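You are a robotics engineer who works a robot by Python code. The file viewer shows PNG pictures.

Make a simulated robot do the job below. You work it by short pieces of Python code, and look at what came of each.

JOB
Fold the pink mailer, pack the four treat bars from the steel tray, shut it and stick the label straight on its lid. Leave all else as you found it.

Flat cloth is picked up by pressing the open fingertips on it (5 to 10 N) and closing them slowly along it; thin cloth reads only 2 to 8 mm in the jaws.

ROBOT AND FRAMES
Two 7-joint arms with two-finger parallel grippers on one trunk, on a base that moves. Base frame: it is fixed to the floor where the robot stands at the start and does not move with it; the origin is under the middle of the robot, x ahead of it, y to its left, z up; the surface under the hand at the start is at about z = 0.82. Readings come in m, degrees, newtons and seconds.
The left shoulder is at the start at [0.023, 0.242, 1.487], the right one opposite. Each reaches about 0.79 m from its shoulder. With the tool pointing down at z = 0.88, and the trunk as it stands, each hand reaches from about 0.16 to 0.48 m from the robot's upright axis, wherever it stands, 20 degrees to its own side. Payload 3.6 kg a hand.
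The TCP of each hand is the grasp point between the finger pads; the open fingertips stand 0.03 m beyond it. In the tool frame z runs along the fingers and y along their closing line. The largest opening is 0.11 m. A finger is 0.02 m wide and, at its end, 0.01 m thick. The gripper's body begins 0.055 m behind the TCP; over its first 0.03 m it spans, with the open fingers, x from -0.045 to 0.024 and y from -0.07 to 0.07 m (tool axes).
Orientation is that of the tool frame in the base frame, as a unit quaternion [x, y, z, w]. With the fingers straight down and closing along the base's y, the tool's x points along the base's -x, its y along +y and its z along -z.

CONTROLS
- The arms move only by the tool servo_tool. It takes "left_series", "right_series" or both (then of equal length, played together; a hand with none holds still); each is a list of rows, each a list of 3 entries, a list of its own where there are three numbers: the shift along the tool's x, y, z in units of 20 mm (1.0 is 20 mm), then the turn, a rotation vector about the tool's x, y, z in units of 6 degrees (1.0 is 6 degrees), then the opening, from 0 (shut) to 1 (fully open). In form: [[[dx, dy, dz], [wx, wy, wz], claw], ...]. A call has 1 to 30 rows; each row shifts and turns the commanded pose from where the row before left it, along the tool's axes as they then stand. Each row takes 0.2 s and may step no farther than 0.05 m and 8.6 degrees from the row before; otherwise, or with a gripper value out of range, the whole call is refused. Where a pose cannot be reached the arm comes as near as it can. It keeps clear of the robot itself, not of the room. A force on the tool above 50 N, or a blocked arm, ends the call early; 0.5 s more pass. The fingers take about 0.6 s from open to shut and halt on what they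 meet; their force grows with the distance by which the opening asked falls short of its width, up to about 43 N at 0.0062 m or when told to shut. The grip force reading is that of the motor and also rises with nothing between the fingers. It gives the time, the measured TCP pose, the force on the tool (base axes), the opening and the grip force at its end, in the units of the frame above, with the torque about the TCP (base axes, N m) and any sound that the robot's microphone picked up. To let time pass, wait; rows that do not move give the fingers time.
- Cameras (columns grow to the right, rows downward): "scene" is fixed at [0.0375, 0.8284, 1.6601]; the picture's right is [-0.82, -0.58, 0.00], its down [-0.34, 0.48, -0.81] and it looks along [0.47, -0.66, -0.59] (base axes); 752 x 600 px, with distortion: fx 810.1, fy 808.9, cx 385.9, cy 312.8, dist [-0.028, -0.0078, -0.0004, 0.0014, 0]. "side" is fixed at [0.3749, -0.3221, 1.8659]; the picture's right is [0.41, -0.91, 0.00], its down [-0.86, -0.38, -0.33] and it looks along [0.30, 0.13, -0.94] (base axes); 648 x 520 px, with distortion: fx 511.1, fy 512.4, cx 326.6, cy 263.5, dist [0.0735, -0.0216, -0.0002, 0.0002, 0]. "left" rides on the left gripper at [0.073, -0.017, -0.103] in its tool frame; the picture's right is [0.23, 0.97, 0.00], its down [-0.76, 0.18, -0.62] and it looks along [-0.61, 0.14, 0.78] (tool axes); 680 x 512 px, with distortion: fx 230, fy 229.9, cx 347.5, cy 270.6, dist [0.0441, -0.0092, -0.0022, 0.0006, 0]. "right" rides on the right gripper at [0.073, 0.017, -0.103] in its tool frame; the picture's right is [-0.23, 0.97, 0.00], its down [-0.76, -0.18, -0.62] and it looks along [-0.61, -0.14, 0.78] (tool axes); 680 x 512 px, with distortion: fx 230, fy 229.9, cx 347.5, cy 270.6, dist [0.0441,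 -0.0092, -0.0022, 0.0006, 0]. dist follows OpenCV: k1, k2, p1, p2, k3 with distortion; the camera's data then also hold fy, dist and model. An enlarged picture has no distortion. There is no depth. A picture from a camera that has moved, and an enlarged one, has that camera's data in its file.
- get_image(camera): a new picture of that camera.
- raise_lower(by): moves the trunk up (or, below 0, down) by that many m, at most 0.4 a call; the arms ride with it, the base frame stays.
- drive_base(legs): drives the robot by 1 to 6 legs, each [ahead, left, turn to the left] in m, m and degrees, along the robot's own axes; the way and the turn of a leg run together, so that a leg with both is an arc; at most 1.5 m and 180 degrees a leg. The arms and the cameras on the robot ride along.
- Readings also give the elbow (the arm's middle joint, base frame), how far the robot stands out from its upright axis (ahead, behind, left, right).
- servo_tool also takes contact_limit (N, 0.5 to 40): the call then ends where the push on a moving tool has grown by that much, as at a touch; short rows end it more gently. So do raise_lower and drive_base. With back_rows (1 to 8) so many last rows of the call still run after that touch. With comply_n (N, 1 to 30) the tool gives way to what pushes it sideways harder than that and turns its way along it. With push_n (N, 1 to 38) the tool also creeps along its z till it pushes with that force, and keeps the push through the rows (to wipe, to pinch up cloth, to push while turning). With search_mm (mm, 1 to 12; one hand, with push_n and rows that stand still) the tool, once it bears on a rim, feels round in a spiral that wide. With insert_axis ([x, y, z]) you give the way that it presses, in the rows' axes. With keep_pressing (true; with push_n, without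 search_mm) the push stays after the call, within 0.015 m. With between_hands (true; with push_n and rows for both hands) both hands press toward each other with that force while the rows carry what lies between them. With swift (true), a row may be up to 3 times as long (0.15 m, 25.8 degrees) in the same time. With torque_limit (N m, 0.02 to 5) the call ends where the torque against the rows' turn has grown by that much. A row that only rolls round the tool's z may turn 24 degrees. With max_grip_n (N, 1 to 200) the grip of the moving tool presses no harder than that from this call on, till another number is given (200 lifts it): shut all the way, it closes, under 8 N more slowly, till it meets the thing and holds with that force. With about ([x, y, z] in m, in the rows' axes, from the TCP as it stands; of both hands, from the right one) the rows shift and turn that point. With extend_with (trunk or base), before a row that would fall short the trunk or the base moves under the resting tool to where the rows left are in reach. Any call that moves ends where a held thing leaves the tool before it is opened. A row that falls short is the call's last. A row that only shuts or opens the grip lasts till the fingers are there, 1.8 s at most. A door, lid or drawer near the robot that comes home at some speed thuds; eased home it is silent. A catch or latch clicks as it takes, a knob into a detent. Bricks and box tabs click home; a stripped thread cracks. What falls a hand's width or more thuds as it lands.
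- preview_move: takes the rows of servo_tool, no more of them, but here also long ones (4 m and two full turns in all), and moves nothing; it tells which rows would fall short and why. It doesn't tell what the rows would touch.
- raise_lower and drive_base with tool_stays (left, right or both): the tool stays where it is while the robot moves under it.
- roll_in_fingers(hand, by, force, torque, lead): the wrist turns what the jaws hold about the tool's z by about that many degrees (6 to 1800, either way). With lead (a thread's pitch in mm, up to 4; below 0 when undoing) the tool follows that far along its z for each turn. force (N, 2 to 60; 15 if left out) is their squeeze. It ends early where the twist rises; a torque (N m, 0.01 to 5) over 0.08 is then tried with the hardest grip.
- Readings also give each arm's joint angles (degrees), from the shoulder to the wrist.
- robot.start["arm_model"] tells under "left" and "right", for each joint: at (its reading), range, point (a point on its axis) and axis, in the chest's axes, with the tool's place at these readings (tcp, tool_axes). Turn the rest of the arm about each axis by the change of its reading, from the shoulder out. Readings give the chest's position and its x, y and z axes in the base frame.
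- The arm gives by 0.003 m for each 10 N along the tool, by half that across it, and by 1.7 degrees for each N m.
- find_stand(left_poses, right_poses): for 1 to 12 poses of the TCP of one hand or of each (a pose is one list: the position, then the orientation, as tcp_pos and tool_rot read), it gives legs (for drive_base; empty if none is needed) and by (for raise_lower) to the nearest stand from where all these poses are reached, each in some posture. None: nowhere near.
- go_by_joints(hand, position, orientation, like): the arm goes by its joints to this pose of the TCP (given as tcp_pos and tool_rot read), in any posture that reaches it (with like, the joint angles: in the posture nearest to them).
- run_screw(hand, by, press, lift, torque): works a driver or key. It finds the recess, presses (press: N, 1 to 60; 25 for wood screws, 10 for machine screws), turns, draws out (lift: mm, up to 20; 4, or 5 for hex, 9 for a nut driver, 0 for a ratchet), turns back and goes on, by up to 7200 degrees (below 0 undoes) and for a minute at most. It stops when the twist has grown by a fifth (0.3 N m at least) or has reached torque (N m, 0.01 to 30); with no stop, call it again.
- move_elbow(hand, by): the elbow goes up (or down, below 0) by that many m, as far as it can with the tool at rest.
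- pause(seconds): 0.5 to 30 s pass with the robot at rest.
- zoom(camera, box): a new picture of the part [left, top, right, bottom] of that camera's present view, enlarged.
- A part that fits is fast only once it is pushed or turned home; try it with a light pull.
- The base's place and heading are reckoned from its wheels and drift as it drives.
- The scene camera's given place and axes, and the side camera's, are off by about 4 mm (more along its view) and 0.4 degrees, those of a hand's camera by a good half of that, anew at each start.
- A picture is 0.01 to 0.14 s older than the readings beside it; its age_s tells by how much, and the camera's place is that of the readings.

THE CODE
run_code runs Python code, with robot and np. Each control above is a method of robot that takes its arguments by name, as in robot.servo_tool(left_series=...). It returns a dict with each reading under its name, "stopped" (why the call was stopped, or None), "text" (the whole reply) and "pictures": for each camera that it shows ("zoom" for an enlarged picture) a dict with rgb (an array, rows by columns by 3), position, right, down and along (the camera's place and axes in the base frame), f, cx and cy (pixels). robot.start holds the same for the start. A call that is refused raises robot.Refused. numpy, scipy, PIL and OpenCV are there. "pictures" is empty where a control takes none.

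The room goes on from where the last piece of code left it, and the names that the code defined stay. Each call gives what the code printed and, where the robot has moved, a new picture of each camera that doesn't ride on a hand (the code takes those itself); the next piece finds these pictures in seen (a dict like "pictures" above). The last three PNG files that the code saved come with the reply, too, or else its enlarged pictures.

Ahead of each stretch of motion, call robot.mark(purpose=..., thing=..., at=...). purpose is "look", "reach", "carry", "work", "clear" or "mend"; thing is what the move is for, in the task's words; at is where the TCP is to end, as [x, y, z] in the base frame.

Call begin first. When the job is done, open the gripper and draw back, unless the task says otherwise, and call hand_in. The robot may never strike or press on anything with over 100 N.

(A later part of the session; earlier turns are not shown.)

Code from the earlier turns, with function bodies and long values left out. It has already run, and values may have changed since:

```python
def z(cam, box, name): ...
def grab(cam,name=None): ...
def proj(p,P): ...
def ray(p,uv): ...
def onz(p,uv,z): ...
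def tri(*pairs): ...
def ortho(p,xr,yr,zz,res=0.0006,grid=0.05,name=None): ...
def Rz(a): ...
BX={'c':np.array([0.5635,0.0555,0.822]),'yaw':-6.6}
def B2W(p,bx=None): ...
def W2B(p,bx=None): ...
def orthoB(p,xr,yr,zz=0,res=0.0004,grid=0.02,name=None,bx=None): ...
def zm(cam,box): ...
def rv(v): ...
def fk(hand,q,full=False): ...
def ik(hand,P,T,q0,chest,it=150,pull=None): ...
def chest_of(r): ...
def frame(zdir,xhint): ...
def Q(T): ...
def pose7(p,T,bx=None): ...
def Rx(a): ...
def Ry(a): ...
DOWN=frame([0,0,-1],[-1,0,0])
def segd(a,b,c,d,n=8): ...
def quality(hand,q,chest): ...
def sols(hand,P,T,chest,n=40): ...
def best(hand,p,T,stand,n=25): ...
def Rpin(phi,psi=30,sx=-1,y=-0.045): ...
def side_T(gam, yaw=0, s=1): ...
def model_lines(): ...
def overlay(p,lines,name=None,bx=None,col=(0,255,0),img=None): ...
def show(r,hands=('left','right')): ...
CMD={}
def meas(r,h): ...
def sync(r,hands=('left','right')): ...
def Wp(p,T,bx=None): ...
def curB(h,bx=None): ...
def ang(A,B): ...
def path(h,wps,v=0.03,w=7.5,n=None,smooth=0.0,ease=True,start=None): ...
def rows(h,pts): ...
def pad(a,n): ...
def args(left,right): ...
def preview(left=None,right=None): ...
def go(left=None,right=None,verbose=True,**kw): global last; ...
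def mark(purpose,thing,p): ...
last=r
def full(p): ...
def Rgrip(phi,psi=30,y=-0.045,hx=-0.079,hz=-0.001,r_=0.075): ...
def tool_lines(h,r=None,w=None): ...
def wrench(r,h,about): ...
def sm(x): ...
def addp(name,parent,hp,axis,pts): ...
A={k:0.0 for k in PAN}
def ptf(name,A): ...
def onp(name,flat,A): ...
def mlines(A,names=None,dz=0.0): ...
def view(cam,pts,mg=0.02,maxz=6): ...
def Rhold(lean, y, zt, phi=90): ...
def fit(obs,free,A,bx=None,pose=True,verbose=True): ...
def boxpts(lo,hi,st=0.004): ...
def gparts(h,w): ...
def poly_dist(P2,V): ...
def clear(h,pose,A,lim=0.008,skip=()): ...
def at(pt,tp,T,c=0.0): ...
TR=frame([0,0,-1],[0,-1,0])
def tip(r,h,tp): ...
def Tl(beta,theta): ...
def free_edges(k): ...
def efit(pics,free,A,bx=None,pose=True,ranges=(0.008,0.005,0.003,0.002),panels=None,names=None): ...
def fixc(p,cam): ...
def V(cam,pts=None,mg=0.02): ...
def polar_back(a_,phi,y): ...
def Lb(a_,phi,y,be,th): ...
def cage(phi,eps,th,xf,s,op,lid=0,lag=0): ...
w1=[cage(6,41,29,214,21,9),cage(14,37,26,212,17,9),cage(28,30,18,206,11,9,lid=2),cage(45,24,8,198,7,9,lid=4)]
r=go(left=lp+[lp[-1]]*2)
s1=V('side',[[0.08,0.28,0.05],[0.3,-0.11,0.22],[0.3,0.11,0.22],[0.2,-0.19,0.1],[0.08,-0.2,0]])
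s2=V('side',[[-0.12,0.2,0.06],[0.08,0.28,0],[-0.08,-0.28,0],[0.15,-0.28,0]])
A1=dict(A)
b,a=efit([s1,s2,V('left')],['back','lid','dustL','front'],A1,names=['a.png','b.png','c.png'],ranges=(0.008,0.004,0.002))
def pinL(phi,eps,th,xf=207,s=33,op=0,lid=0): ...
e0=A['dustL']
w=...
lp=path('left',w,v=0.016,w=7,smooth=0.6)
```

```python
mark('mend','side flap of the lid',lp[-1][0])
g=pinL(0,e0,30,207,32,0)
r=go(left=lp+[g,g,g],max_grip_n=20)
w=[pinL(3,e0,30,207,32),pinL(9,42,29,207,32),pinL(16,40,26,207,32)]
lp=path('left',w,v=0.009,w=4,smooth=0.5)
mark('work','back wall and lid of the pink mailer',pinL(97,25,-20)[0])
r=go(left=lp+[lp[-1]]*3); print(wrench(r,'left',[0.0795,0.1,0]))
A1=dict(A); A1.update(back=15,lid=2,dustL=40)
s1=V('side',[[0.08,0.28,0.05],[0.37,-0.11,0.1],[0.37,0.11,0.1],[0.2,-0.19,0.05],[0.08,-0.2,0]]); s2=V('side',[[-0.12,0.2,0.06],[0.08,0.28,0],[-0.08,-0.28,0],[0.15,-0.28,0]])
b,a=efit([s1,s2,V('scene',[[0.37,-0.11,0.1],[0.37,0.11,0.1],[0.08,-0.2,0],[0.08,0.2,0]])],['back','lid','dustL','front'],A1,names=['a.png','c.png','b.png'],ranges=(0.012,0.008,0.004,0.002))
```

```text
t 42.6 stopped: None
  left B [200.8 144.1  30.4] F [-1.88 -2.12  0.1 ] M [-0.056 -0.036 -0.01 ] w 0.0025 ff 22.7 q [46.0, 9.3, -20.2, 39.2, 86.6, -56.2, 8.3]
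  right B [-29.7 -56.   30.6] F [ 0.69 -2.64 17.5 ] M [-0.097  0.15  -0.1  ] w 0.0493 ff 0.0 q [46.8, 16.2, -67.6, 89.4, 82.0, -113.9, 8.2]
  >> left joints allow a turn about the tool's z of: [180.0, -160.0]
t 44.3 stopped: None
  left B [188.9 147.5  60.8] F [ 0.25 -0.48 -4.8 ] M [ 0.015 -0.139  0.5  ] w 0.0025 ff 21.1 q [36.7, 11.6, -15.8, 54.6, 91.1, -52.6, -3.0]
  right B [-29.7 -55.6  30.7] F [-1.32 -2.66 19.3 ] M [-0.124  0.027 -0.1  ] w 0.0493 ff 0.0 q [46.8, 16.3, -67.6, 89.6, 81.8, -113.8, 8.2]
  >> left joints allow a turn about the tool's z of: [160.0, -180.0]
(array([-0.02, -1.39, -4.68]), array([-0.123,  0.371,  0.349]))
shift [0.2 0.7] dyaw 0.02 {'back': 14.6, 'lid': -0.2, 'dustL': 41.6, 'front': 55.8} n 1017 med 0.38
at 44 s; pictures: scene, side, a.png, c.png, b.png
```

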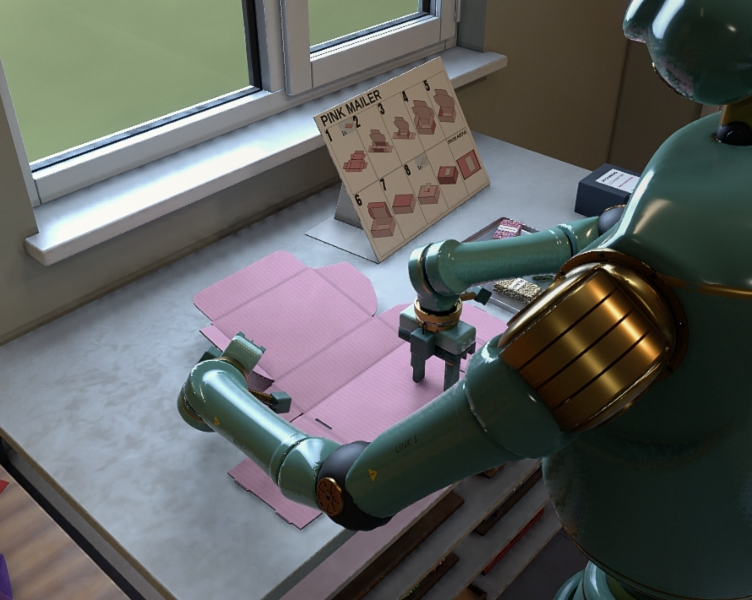

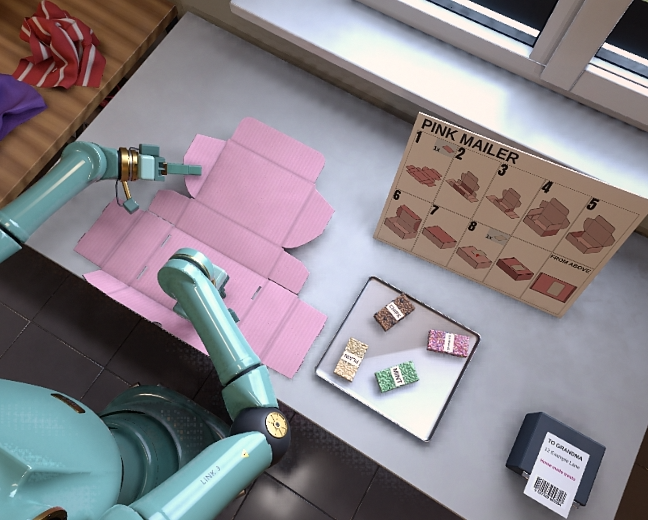

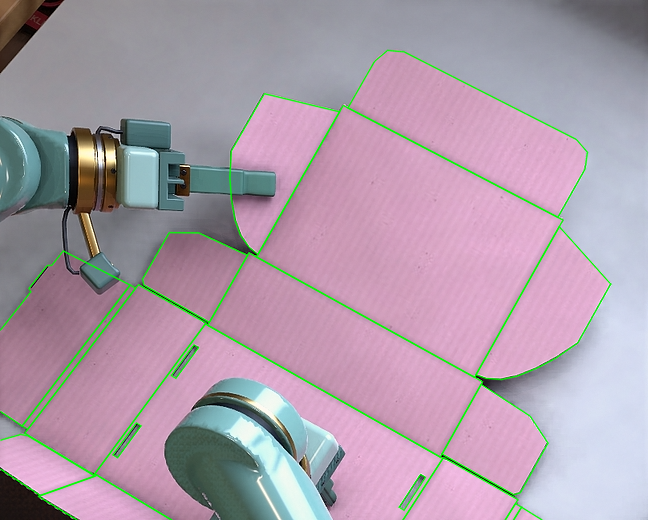

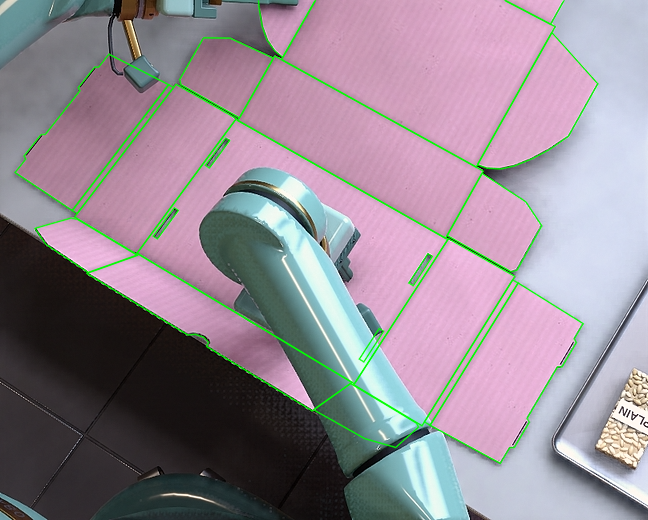

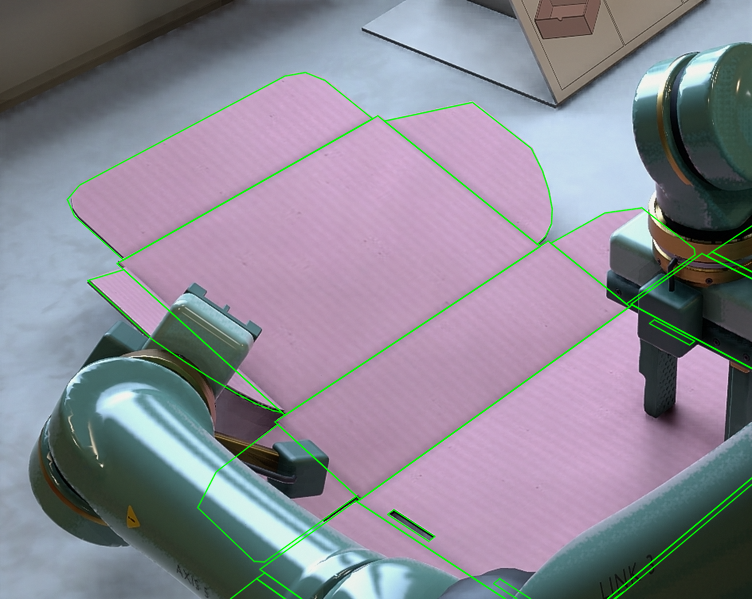

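```python
w=[pinL(28,37,18,207,32),pinL(45,33,8,207,32),pinL(65,29,-4,207,32),pinL(82,26,-13,207,32),pinL(97,25,-20,207,32)]
lp=path('left',w,v=0.017,w=6,smooth=0.7); print(len(lp))
for x,ph in zip(lp[2::3],np.linspace(30,97,len(lp[2::3]))): print(clear('left',x,A,0.02,skip=('dustL','lid','back','beL','tuck')))
A1=dict(A); A1.update(back=97,dustL=25); print(clear('right',curB('right'),A1,0.04,skip=('base',)))
preview(left=lp)
r=go(left=lp+[lp[-1]]*2,max_grip_n=10); print(wrench(r,'left',[0.0795,0.1,0]))
s1=V('side',[[0.08,0.28,0.05],[0.05,-0.11,0.3],[0.05,0.11,0.3],[0.08,-0.2,0]]); s2=V('side',[[-0.12,0.2,0.06],[0.08,0.28,0],[-0.08,-0.28,0],[0.15,-0.28,0]])
b,a=efit([s1,s2,V('scene',[[0.05,-0.18,0.3],[0.05,0.18,0.3],[0.08,-0.2,0],[0.08,0.2,0]])],['back','lid','dustL','front'],A1,names=['a.png','c.png','b.png'],ranges=(0.012,0.008,0.004,0.002))
```

```text
13
{}
{}
{}
{}
{'f+/table': np.float64(2.2), 'f+/front': np.float64(13.2), 'f-/table': np.float64(2.3), 'body/front': np.float64(35.9), 'body/back': np.float64(38.4), 'body/lid': np.float64(27.9), 'wrist/lid': np.float64(35.9), 'wrist/tuck': np.float64(30.7)}
every row is in reach
t 47.4 stopped: None
  left B [ 46.6 156.2 129.2] F [ 1.81  2.81 -2.1 ] M [-0.236 -0.046  0.18 ] w 0.0028 ff 10.1 q [12.4, 19.5, -5.7, 95.3, 104.3, -71.6, -54.0]
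  right B [-29.8 -55.8  31.1] F [-2.06 -2.34 18.4 ] M [-0.058  0.074  0.1  ] w 0.0493 ff 0.1 q [46.8, 16.3, -67.6, 89.6, 82.1, -113.9, 7.9]
  >> left joints allow a turn about the tool's z of: [120.0, -270.0]
(array([ 2.52,  2.92, -2.81]), array([-0.772,  0.187, -0.058]))
shift [-0.3  1.4] dyaw 0.22 {'back': 93.5, 'lid': 2.8, 'dustL': 26.8, 'front': 55.9} n 785 med 0.22
at 47 s; pictures: scene, side, a.png, c.png, b.png
```

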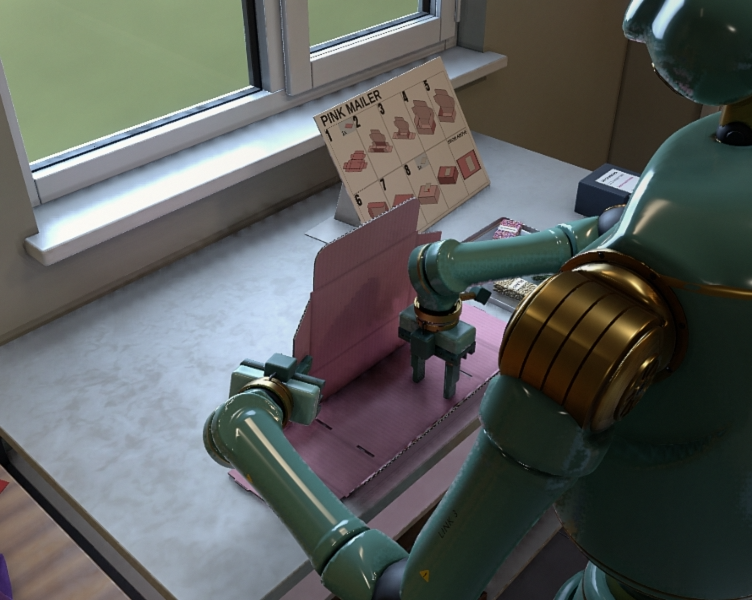

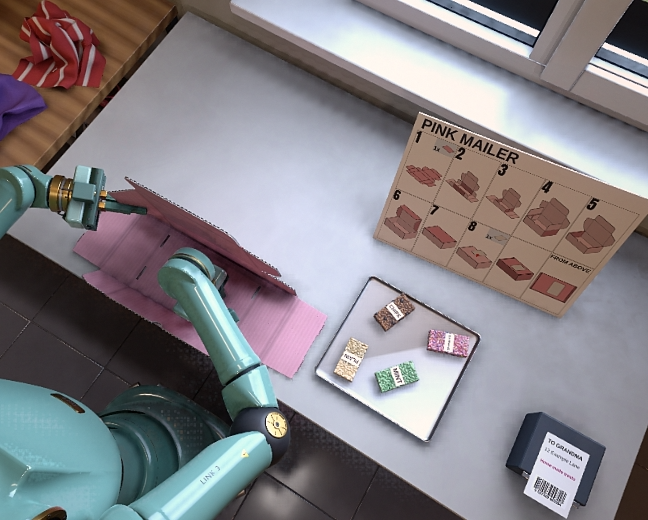

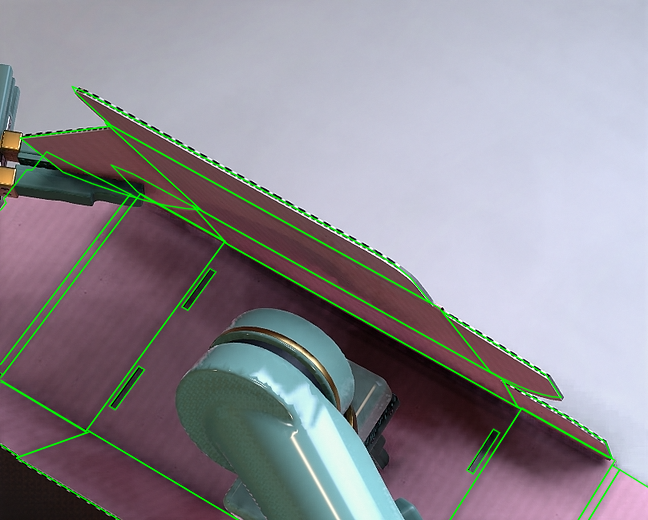

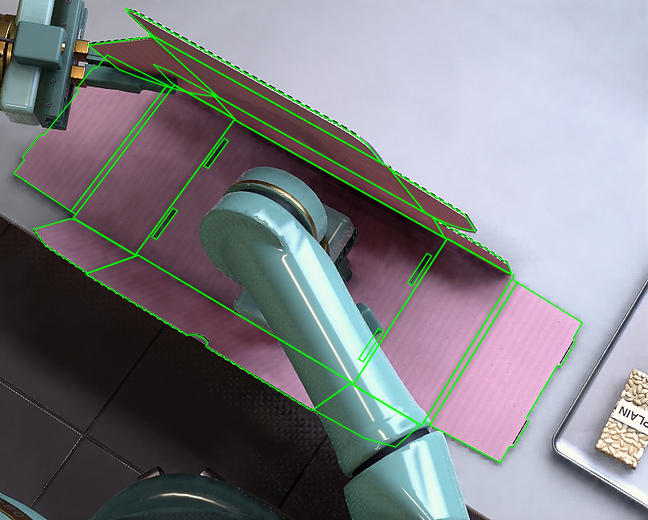

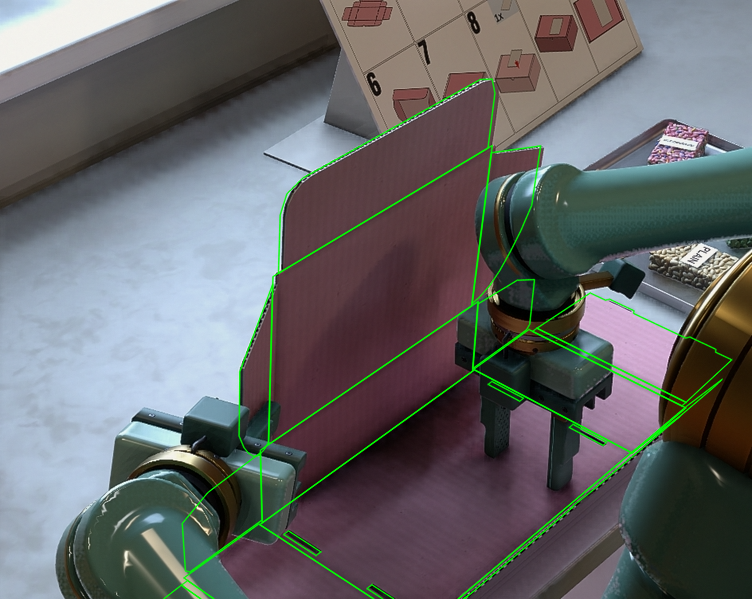

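```python
BX.update(b); A.update(a)
w=[pinL(82,30,-13,207,32),pinL(65,36,-6,207,32),pinL(52,41,0,207,32)]
lp=path('left',w,v=0.022,w=7,smooth=0.7,ease=False)
w=[pinL(47,42,3,207,34,22),pinL(42,42,6,205,55,26),pinL(38,42,10,200,82,26)]
lp+=path('left',w,v=0.016,w=7,smooth=0.5,start=lp[-1],ease=False)
print(len(lp)); preview(left=lp)
mark('clear','back wall and lid of the pink mailer',lp[-1][0])
r=go(left=lp,max_grip_n=10)
A1=dict(A); A1.update(back=37,lid=0,dustL=42)
s1=V('side',[[0.08,0.28,0.05],[0.3,-0.11,0.22],[0.3,0.11,0.22],[0.2,-0.19,0.1],[0.08,-0.2,0]]); s2=V('side',[[-0.12,0.2,0.06],[0.08,0.28,0],[-0.08,-0.28,0],[0.15,-0.28,0]])
b,a=efit([s1,s2,V('scene',[[0.3,-0.11,0.22],[0.3,0.11,0.22],[0.08,-0.2,0],[0.08,0.2,0]])],['back','lid','dustL','front'],A1,names=['a.png','c.png','b.png'],ranges=(0.02,0.012,0.008,0.004,0.002))
```

```text
10
every row is in reach
t 50.1 stopped: None
  left B [133.4 183.7 123.2] F [-0.25 -0.53  0.9 ] M [0.   0.   0.01] w 0.0251 ff 0.1 q [26.4, 20.6, -10.7, 80.8, 93.5, -65.8, -1.0]
  right B [-29.3 -57.2  30.8] F [-1.32 -0.84 19.1 ] M [-0.133  0.117  0.   ] w 0.0493 ff 0.1 q [46.8, 16.2, -67.6, 89.3, 82.0, -113.8, 7.9]
  >> left joints allow a turn about the tool's z of: [170.0, -170.0]
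shift [ 0.1 -0.6] dyaw -0.14 {'back': 32.2, 'lid': 1.2, 'dustL': 42.9, 'front': 56.3} n 1056 med 0.39
at 50 s; pictures: scene, side, a.png, c.png, b.png
```

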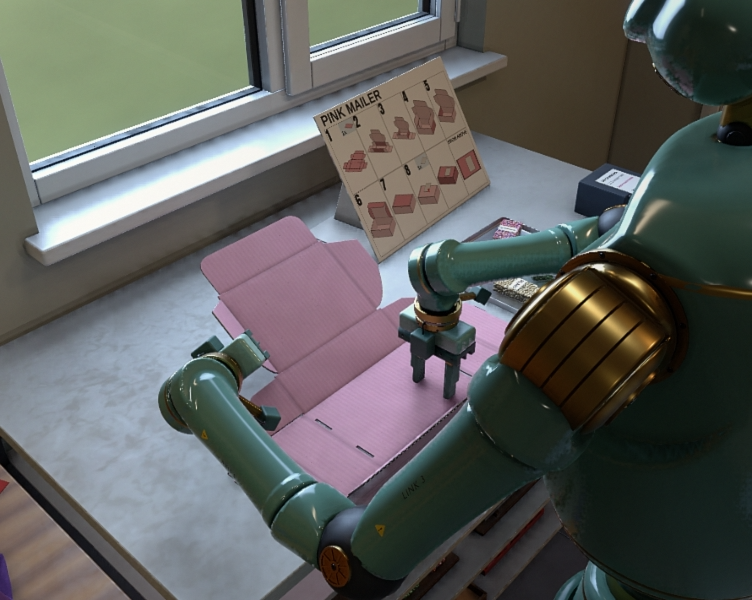

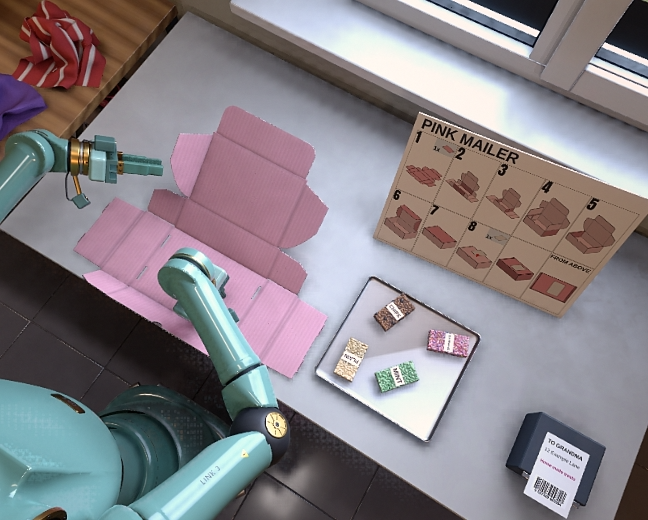

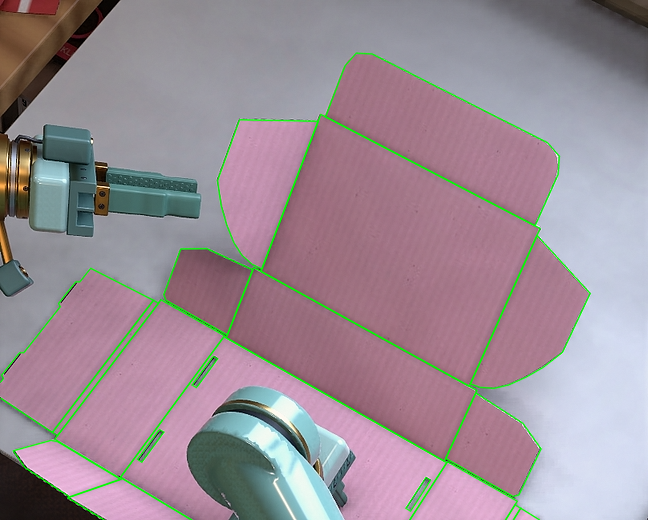

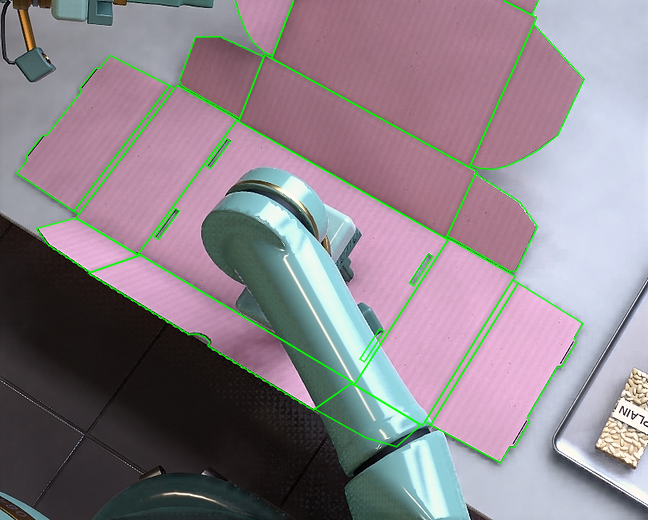

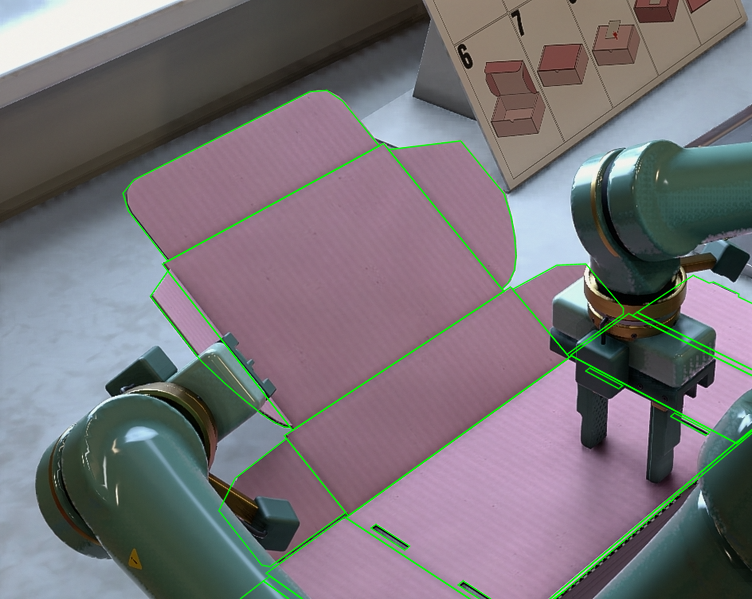

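```python
BX.update(b); A.update(a); A.update(lid=0)
TIPC=np.array([[sx*.01,sy*.01,.03] for sx in (1,-1) for sy in (1,-1)])
def push_on(name,flat,a_,T,gap=0.0,side=-1,c=0.0):
    """closed fingertip touching the panel's outer (side=-1) or inner face at a flat point"""
    R_,t_=ptf(name,a_); n=R_[:,2]*side; X=onp(name,flat,a_)+n*(0.0015+gap)
    cs=(TIPC-[0,0,.03])@T.T; off=(cs@n).min()
    return (X-n*off-T@np.array([0,0,.03]),T,c)
def dirT(d,xh): return frame(d,xh)
def Lback(phi,a_,y,T,gap=0.0):
    aa=dict(A); aa.update(back=phi); return push_on('back',(79.5+a_,y),aa,T,gap)
def Tc(phi,eps,th): return Ry(-phi)@Rx(eps)@Rx(-90)@Ry(-th)@DOWN
w0=[Lback(32,118,178,Tc(30,32,13),-0.028),Lback(32,122,150,Tc(28,26,16),-0.004),Lback(32,125,120,Tc(28,23,17),0.006),Lback(35,124,98,Tc(30,22,15),0.005),Lback(44,122,94,Tc(36,20,8),0.005)]
lp=path('left',w0,v=0.02,w=7,smooth=0.6); lp=[(p,T,0.0) for p,T,c in lp]
for x in lp: print(clear('left',x,A,0.008))
w1=[(60,120,93,Tc(45,18,-4),0.004),(80,117,92,Tc(55,18,-16),0.002),(100,113,92,Tc(55,24,-26),0),(120,108,92,Tc(45,32,-28),0),(138,98,92,Tc(35,37,-24),0),(150,85,92,Tc(28,40,-19),0),(160,70,92,Tc(22,42,-15),0),(172,63,92,Tc(20,43,-14),0)]
for ph,a_,y,T,g in w1:
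    aa=dict(A); aa.update(back=ph); x=Lback(ph,a_,y,T,g); print(ph,(x[0]*1000).round(),T[:,2].round(2),T[:,0].round(2),clear('left',x,aa,0.01))
preview(left=lp+[Lback(*x) for x in w1])
```

```text
{}
{}
{}
{}
{}
{}
{'f-/lid': np.float64(5.3), 'f-/dustL': np.float64(5.2)}
{'f+/lid': np.float64(5.0), 'f+/dustL': np.float64(5.0), 'f-/lid': np.float64(0.0), 'f-/dustL': np.float64(0.0)}
{'f+/lid': np.float64(0.0), 'f+/dustL': np.float64(0.0), 'f-/lid': np.float64(0.0), 'f-/dustL': np.float64(0.0)}
{'f+/lid': np.float64(0.0), 'f+/dustL': np.float64(0.0), 'f-/lid': np.float64(6.0), 'f-/dustL': np.float64(0.0)}
60 [150. 121. 103.] [ 0.17 -0.95 -0.27] [-0.72  0.07 -0.69] {'f+/lid': np.float64(7.3), 'f+/dustL': np.float64(7.2), 'f-/lid': np.float64(0.0), 'f-/dustL': np.float64(0.0), 'body/dustL': np.float64(0.0)}
80 [114. 119. 124.] [ 0.09 -0.91 -0.4 ] [-0.62  0.26 -0.74] {'f+/lid': np.float64(7.1), 'f+/dustL': np.float64(7.5), 'f-/lid': np.float64(0.0), 'f-/dustL': np.float64(0.0), 'body/dustL': np.float64(0.0)}
100 [ 74. 117. 131.] [ 0.05 -0.82 -0.57] [-0.66  0.4  -0.63] {'f+/lid': np.float64(6.5), 'f+/dustL': np.float64(7.2), 'f-/lid': np.float64(0.0), 'f-/dustL': np.float64(0.0), 'body/dustL': np.float64(0.0)}
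120 [ 37. 114. 120.] [-0.   -0.75 -0.66] [-0.8   0.4  -0.45] {'f+/lid': np.float64(2.2), 'f+/dustL': np.float64(8.6), 'f-/lid': np.float64(0.0), 'f-/dustL': np.float64(8.6)}
138 [ 15. 114.  95.] [-0.02 -0.73 -0.68] [-0.89  0.32 -0.32] {'f+/lid': np.float64(0.0), 'f+/dustL': np.float64(7.5), 'f-/lid': np.float64(1.8)}
150 [ 12. 114.  74.] [-0.   -0.72 -0.69] [-0.93  0.25 -0.26] {'f+/back': np.float64(8.8), 'f+/lid': np.float64(0.0), 'f+/dustL': np.float64(8.3), 'f-/lid': np.float64(4.1)}
160 [ 18. 114.  56.] [ 0.   -0.72 -0.7 ] [-0.96  0.19 -0.2 ] {'f+/back': np.float64(0.4), 'f+/lid': np.float64(0.0), 'f+/dustL': np.float64(9.0), 'f-/back': np.float64(7.6), 'f-/lid': np.float64(5.5)}
172 [ 19. 113.  41.] [-0.   -0.71 -0.7 ] [-0.97  0.18 -0.18] {'f+/base': np.float64(9.6), 'f+/back': np.float64(0.0), 'f+/lid': np.float64(3.6), 'f-/back': np.float64(6.5), 'f-/lid': np.float64(6.5)}
left hand would fall short: row 7, 8, 9, 10 (row 7: the arm is stretched; short by 0.015 m and 1.0 degrees; another posture of the arm reaches the last pose; with extend_with the robot looks for a place from which the rows are in reach)
at 50 s; pictures: scene, side
```

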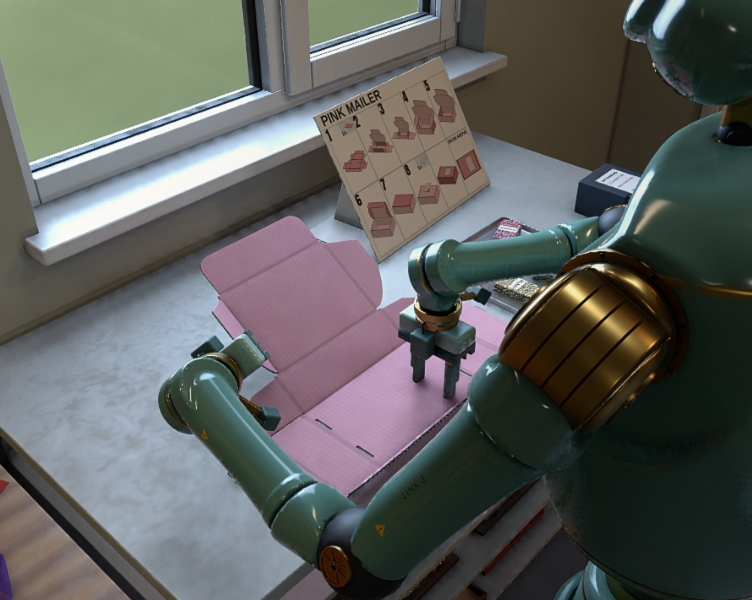

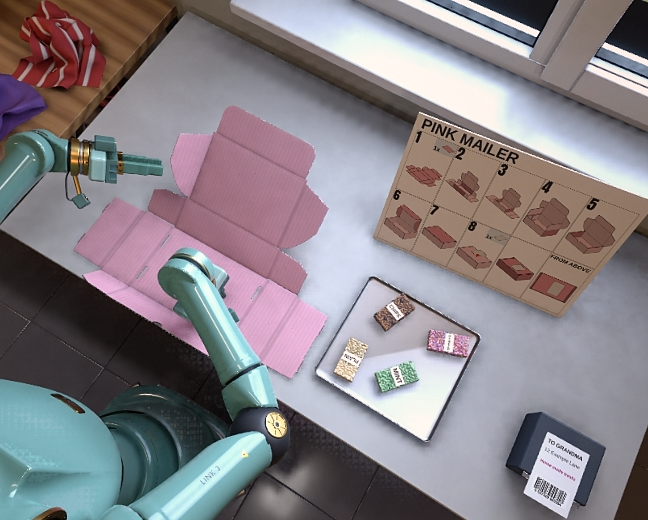

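```python
w0=[Lback(32,108,182,Tc(28,34,17),-0.030),Lback(32,112,152,Tc(25,28,22),-0.006),Lback(32,116,122,Tc(25,25,25),0.006),Lback(35,116,104,Tc(27,24,24),0.005),Lback(44,116,102,Tc(33,22,18),0.005)]
lp=path('left',w0,v=0.02,w=7,smooth=0.6); lp=[(p,T,0.0) for p,T,c in lp]
for x in lp: print(clear('left',x,A,0.008))
w1=[(60,116,102,Tc(42,19,4),0.004),(80,115,102,Tc(52,17,-12),0.002),(100,113,101,Tc(52,22,-25),0),(120,108,98,Tc(45,32,-28),0),(138,98,94,Tc(35,37,-24),0),(150,85,92,Tc(28,40,-19),0),(160,70,92,Tc(22,42,-15),0),(172,63,92,Tc(20,43,-14),0)]
for ph,a_,y,T,g in w1:
    aa=dict(A); aa.update(back=ph); x=Lback(ph,a_,y,T,g); print(ph,(x[0]*1000).round(),T[:,2].round(2),clear('left',x,aa,0.01))
preview(left=lp+[Lback(*x) for x in w1])
P,T=meas(last,'right'); CMD['right']=[P,T,0.45]
rp=path('right',[([-0.029,-0.062,0.05],TR,0.5),([-0.008,-0.235,0.05],TR,1.0),([-0.005,-0.245,0.036],TR,1.0)],v=0.04,smooth=0.4)
print(len(rp),[clear('right',x,A,0.008) for x in rp]); preview(right=rp)
```

```text
{}
{}
{}
{}
{}
{'body/table': np.float64(3.8)}
{'f-/lid': np.float64(0.7), 'f-/dustL': np.float64(0.0), 'body/table': np.float64(1.3), 'body/beL': np.float64(0.1)}
{'f+/lid': np.float64(0.0), 'f+/dustL': np.float64(0.0), 'f-/lid': np.float64(0.0), 'f-/dustL': np.float64(0.0), 'body/beL': np.float64(1.7)}
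{'f+/lid': np.float64(0.0), 'f+/dustL': np.float64(0.0), 'f-/lid': np.float64(5.0), 'f-/dustL': np.float64(0.0), 'body/beL': np.float64(6.6)}
60 [144. 130.  98.] [ 0.27 -0.94 -0.19] {'f+/lid': np.float64(8.6), 'f+/dustL': np.float64(8.7), 'f-/lid': np.float64(0.0), 'f-/dustL': np.float64(0.0), 'body/dustL': np.float64(9.4)}
80 [113. 130. 120.] [ 0.1  -0.94 -0.34] {'f+/lid': np.float64(8.9), 'f+/dustL': np.float64(9.2), 'f-/lid': np.float64(0.3), 'f-/dustL': np.float64(0.0), 'body/dustL': np.float64(1.0)}
100 [ 75. 126. 130.] [ 0.01 -0.84 -0.54] {'f+/lid': np.float64(6.2), 'f+/dustL': np.float64(7.5), 'f-/lid': np.float64(0.0), 'f-/dustL': np.float64(0.7), 'body/dustL': np.float64(4.8)}
120 [ 37. 120. 120.] [-0.   -0.75 -0.66] {'f+/lid': np.float64(2.2), 'f+/dustL': np.float64(6.9), 'f-/lid': np.float64(0.0), 'f-/dustL': np.float64(6.2)}
138 [ 15. 116.  95.] [-0.02 -0.73 -0.68] {'f+/lid': np.float64(0.0), 'f+/dustL': np.float64(6.3), 'f-/lid': np.float64(1.8)}
150 [ 12. 114.  74.] [-0.   -0.72 -0.69] {'f+/back': np.float64(8.8), 'f+/lid': np.float64(0.0), 'f+/dustL': np.float64(8.3), 'f-/lid': np.float64(4.1)}
160 [ 18. 114.  56.] [ 0.   -0.72 -0.7 ] {'f+/back': np.float64(0.4), 'f+/lid': np.float64(0.0), 'f+/dustL': np.float64(9.0), 'f-/back': np.float64(7.6), 'f-/lid': np.float64(5.5)}
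172 [ 19. 113.  41.] [-0.   -0.71 -0.7 ] {'f+/base': np.float64(9.6), 'f+/back': np.float64(0.0), 'f+/lid': np.float64(3.6), 'f-/back': np.float64(6.5), 'f-/lid': np.float64(6.5)}
every row is in reach
7 [{}, {}, {}, {}, {}, {}, {'f+/table': np.float64(7.5), 'f+/inR': np.float64(4.5), 'f-/table': np.float64(7.5), 'f-/inR': np.float64(4.5)}]
every row is in reach
at 50 s; pictures: scene, side
```

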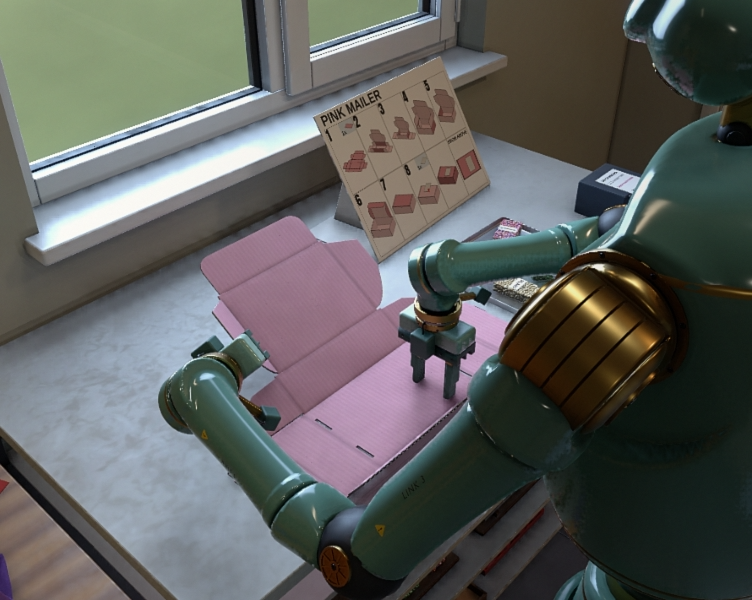

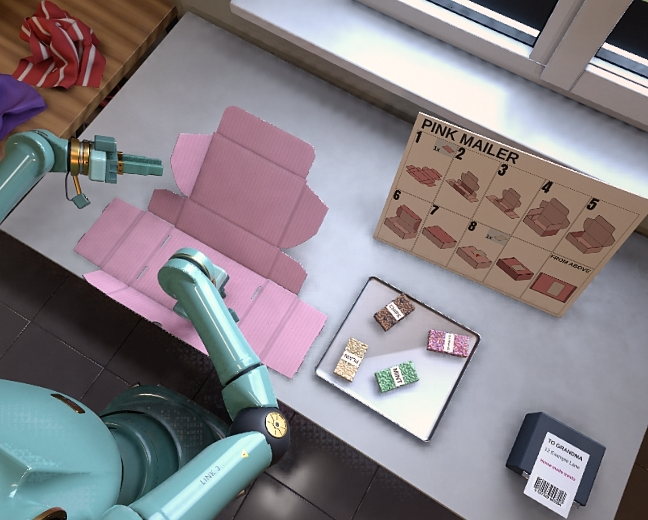

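```python
w0=[Lback(32,110,182,Tc(26,36,17),-0.030),Lback(32,116,152,Tc(21,33,22),-0.008),Lback(32,121,122,Tc(20,32,25),0.005),Lback(36,121,104,Tc(23,30,24),0.009),Lback(45,119,101,Tc(30,26,18),0.008)]
lp=path('left',w0,v=0.02,w=7,smooth=0.6); lp=[(p,T,0.0) for p,T,c in lp]
cl=[clear('left',x,A,0.008) for x in lp]; print(cl)
rp2=[curB('right')]*(len(lp)-1)+rp
pv=preview(left=lp)
if 'every row' in pv['text'] and not any(k.startswith(('body','cam','wrist')) and v<4 for c_ in cl for k,v in c_.items()):
    mark('reach','back wall and lid of the pink mailer',lp[-1][0])
    r=go(left=lp)
    mark('reach','side panel of the pink mailer',[-0.005,-0.245,0.0315])
    r=go(right=rp)
    r=go(right=[rp[-1]]*4,push_n=24,keep_pressing=True)
    A1=dict(A); A1.update(back=45,lid=0,dustL=42)
    s1=V('side',[[0.08,0.28,0.05],[0.3,-0.11,0.22],[0.3,0.11,0.22],[0.2,-0.19,0.1],[0.08,-0.2,0]]); s2=V('side',[[-0.12,0.2,0.06],[0.08,0.28,0],[-0.08,-0.28,0],[0.15,-0.28,0]])
    b,a=efit([s1,s2,V('scene',[[0.3,-0.11,0.22],[0.3,0.11,0.22],[0.08,-0.2,0],[0.08,0.2,0]])],['back','lid','dustL','front'],A1,names=['a.png','c.png','b.png'],ranges=(0.02,0.012,0.008,0.004,0.002))
```

```text
[{}, {}, {}, {}, {}, {'f-/dustL': np.float64(4.3)}, {'f+/lid': np.float64(6.8), 'f+/dustL': np.float64(6.6), 'f-/lid': np.float64(0.0), 'f-/dustL': np.float64(0.0), 'body/beL': np.float64(7.5)}, {'f+/lid': np.float64(0.0), 'f+/dustL': np.float64(0.0), 'f-/lid': np.float64(0.0), 'f-/dustL': np.float64(0.0), 'body/beL': np.float64(7.5)}, {'f+/lid': np.float64(0.0), 'f+/dustL': np.float64(0.0), 'f-/lid': np.float64(5.0), 'f-/dustL': np.float64(0.0)}]
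every row is in reach
t 52.3 stopped: None
  left B [166.8 126.   77.3] F [-0.01  2.92 -0.4 ] M [ 0.013 -0.029 -0.04 ] w 0.0001 ff 23.1 q [37.4, 7.4, -5.1, 46.2, 111.5, -71.2, -24.1]
  right B [-29.  -56.7  30.8] F [-0.81 -2.7  18.9 ] M [-0.15   0.084 -0.1  ] w 0.0493 ff 0.1 q [46.8, 16.2, -67.6, 89.4, 82.0, -113.9, 8.2]
  >> left joints allow a turn about the tool's z of: [150.0, -210.0]
t 54.0 stopped: None
  left B [166.1 126.7  77.2] F [-0.78 -0.19  0.  ] M [0.028 0.023 0.01 ] w 0.0001 ff 22.8 q [37.4, 7.3, -5.2, 46.3, 111.4, -71.1, -24.0]
  right B [  -5.3 -245.6   31.5] F [-0.43  2.17  4.4 ] M [0.02  0.002 0.03 ] w 0.1101 ff 0.0 q [42.9, 40.9, -58.1, 94.5, 85.7, -104.2, -13.9]
  >> right joints allow a turn about the tool's z of: [190.0, -150.0]
t 55.2 stopped: None
  left B [165.5 127.   76.4] F [ 0.71 -0.02  0.5 ] M [-0.034  0.037 -0.05 ] w 0.0001 ff 22.7 q [37.4, 7.3, -5.1, 46.1, 111.4, -71.1, -24.0]
  right B [  -5.3 -245.6   31.2] F [-3.87 -0.52 22.4 ] M [-0.045  0.136  0.   ] w 0.1101 ff 0.1 q [43.0, 40.7, -58.1, 94.0, 85.7, -104.1, -14.2]
  >> right joints allow a turn about the tool's z of: [190.0, -150.0]
shift [-4.2 -6.5] dyaw -0.05 {'back': 41.2, 'lid': 1.3, 'dustL': 44.5, 'front': 56.4} n 1037 med 0.42
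at 55 s; pictures: scene, side, a.png, c.png, b.png
```

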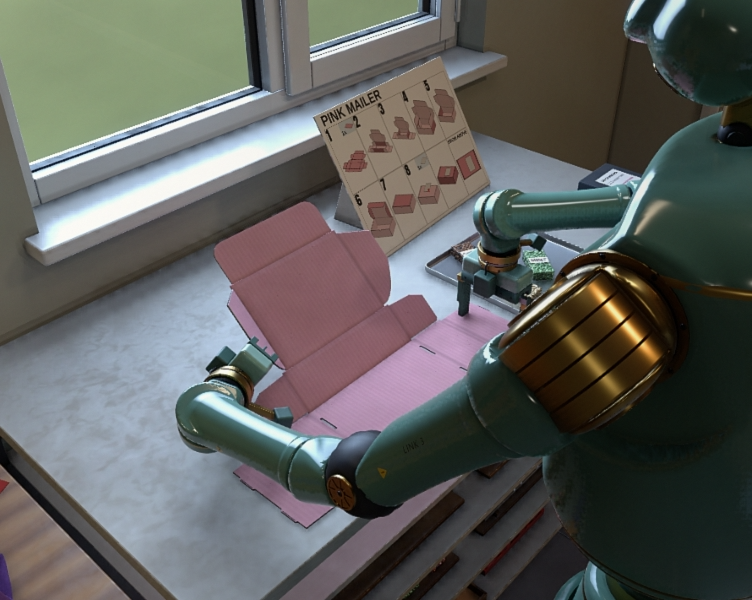

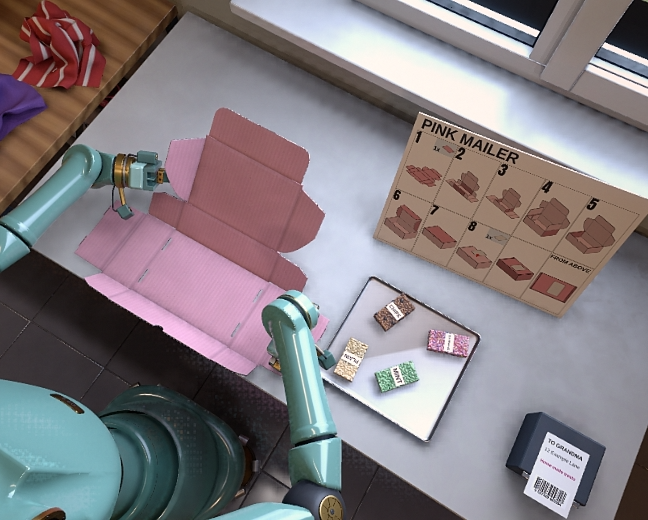

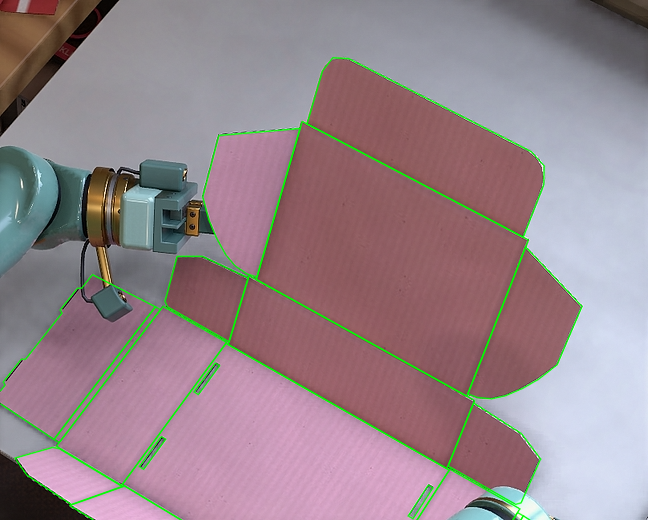

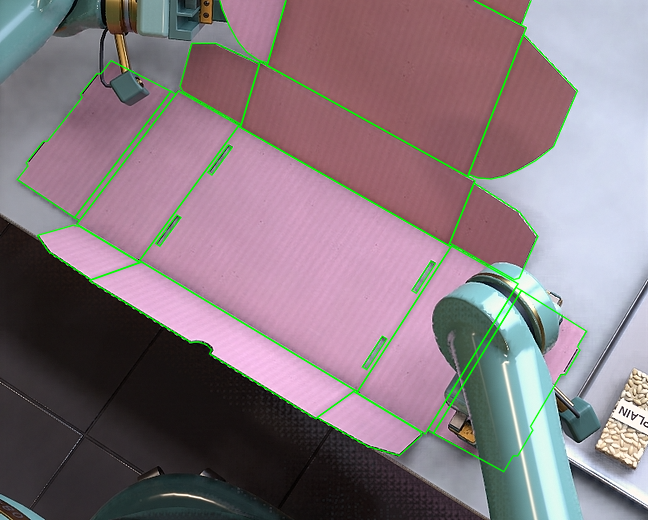

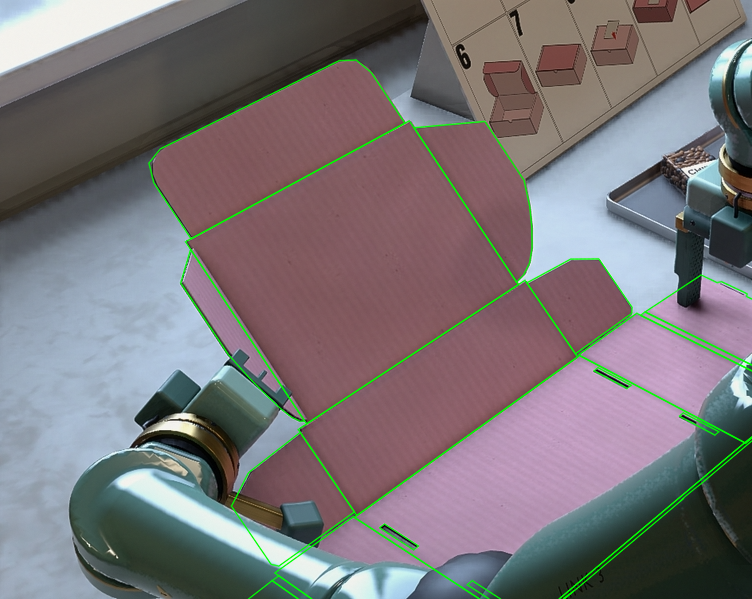

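```python
BX.update(b); A.update(a); A.update(lid=0)
def resync_press(h,r=None):
    r=r or last; P,T=meas(r,h); F=np.array(r.get(h+'_mean force',r[h+'_force'])); f=T.T@F
    CMD[h][0]=P-T@(f*np.array([0.00015,0.00015,0.0003])); CMD[h][1]=T
resync_press('right')
w1=[(60,117,104,Tc(42,19,4),0.004),(80,115,102,Tc(52,17,-12),0.002),(100,113,100,Tc(52,22,-25),0),(120,108,97,Tc(45,32,-28),0),(136,100,94,Tc(35,37,-24),0),(146,90,92,Tc(30,39,-20),0)]
lp=path('left',[Lback(*x) for x in w1],v=0.02,w=6,smooth=0.7); print(len(lp))
preview(left=lp)
mark('work','back wall of the pink mailer',lp[-1][0])
r=go(left=lp+[lp[-1]]*2); print(wrench(r,'left',[0.0795,0.1,0]))
A1=dict(A); A1.update(back=143,lid=3,dustL=43)
s1=V('side',[[0.08,0.28,0.0],[-0.17,-0.18,0.18],[-0.17,0.18,0.18],[0.08,-0.28,0]])
b,a=efit([s1,V('scene',[[0.08,0.28,0.0],[-0.17,-0.18,0.18],[-0.17,0.18,0.18],[0.08,-0.28,0]])],['back','lid'],A1,names=['a.png','b.png'],ranges=(0.012,0.008,0.004,0.002))
overlay(V('right'),mlines(a),'c.png',bx=b);
```

```text
14
every row is in reach
t 58.5 stopped: None
  left B [ 12.3 115.9  85.9] F [-1.43  2.96 11.5 ] M [-0.042  0.106 -0.07 ] w 0.0001 ff 23.2 q [28.0, 25.1, -28.7, 90.3, 102.4, -92.6, 30.6]
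  right B [  -0.8 -239.    31.2] F [-1.09 -0.12 23.4 ] M [-0.015  0.23   0.05 ] w 0.1101 ff 0.1 q [43.0, 40.6, -58.1, 93.8, 85.6, -104.1, -14.4]
  >> left joints allow a turn about the tool's z of: [200.0, -150.0]
(array([-0.99,  3.55, 12.23]), array([-0.153,  0.843, -0.293]))
shift [0.2 0.2] dyaw 0.11 {'back': 139.8, 'lid': 9.8} n 504 med 0.52
at 60 s; pictures: scene, side, a.png, b.png, c.png
```

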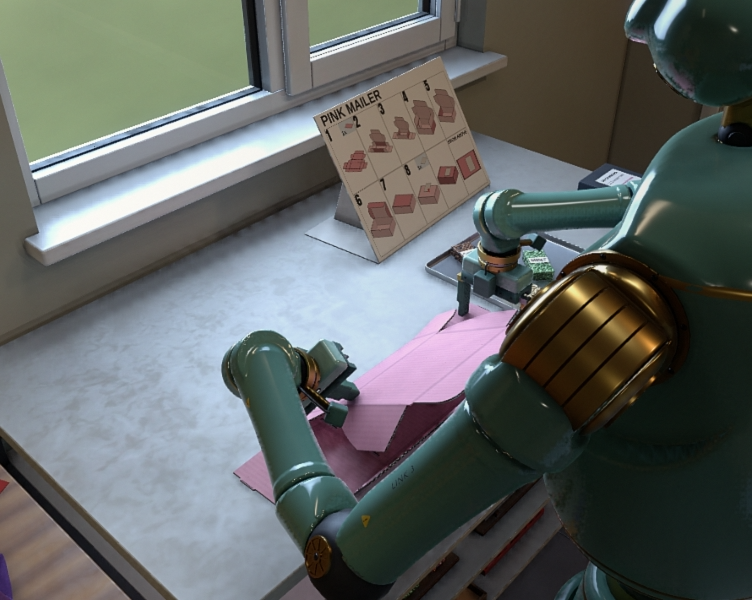

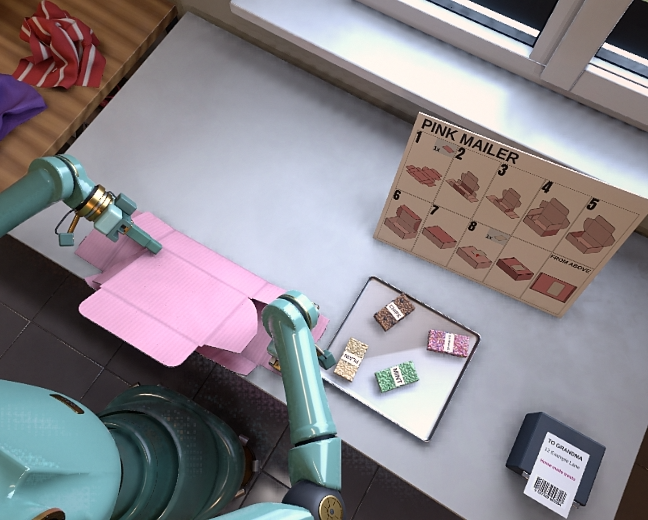

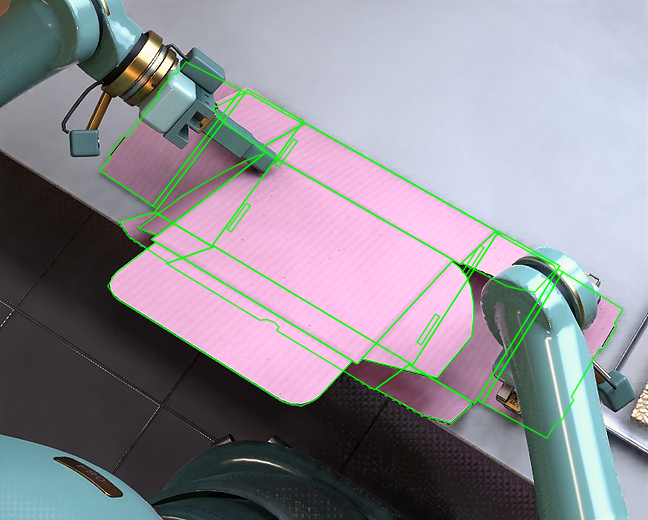

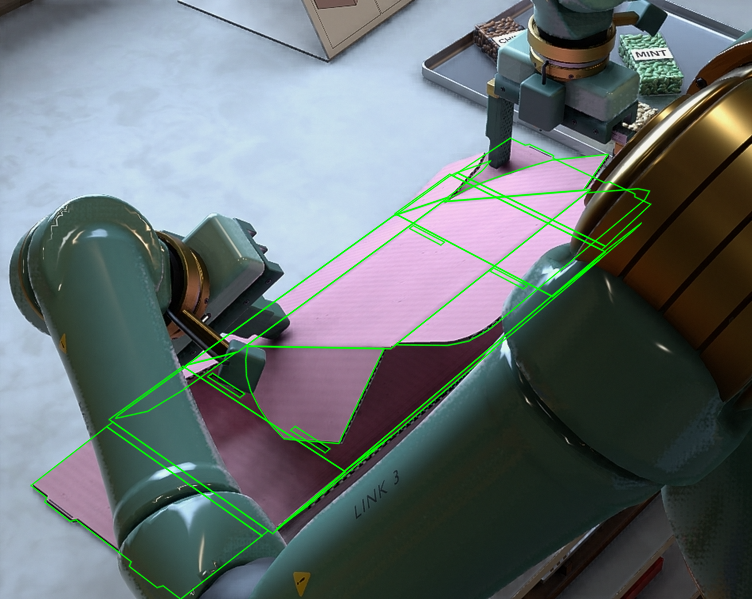

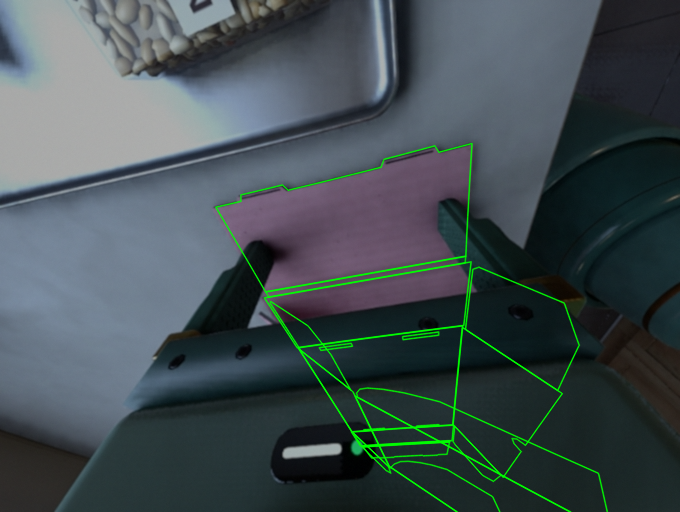

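```python
BX.update(b); A.update(a)
r=robot.pause(seconds=6); show(r); print(wrench(r,'left',[0.0795,0.1,0]))
overlay(V('scene',[[0.08,-0.2,0],[0.02,-0.12,0.05]],0.015),mlines(A),'a.png')
overlay(V('side',[[0.08,0.2,0],[0.02,0.1,0.05]],0.015),mlines(A),'b.png')
overlay(V('left'),mlines(A),'c.png');
```

```text
t 65.6 stopped: None
  left B [ 12.3 115.8  82.8] F [-1.66  2.34  6.9 ] M [-0.016  0.059 -0.02 ] w 0.0001 ff 23.3 q [27.9, 25.0, -28.8, 90.2, 102.1, -92.5, 30.5]
  right B [  -1.4 -239.3   31.2] F [-2.34  0.25 24.  ] M [-0.016  0.24   0.02 ] w 0.1101 ff 0.1 q [43.0, 40.6, -58.1, 93.9, 85.7, -104.1, -14.3]
(array([-1.15,  2.23,  6.87]), array([-0.093,  0.425, -0.152]))
at 66 s; pictures: scene, side, a.png, b.png, c.png
```

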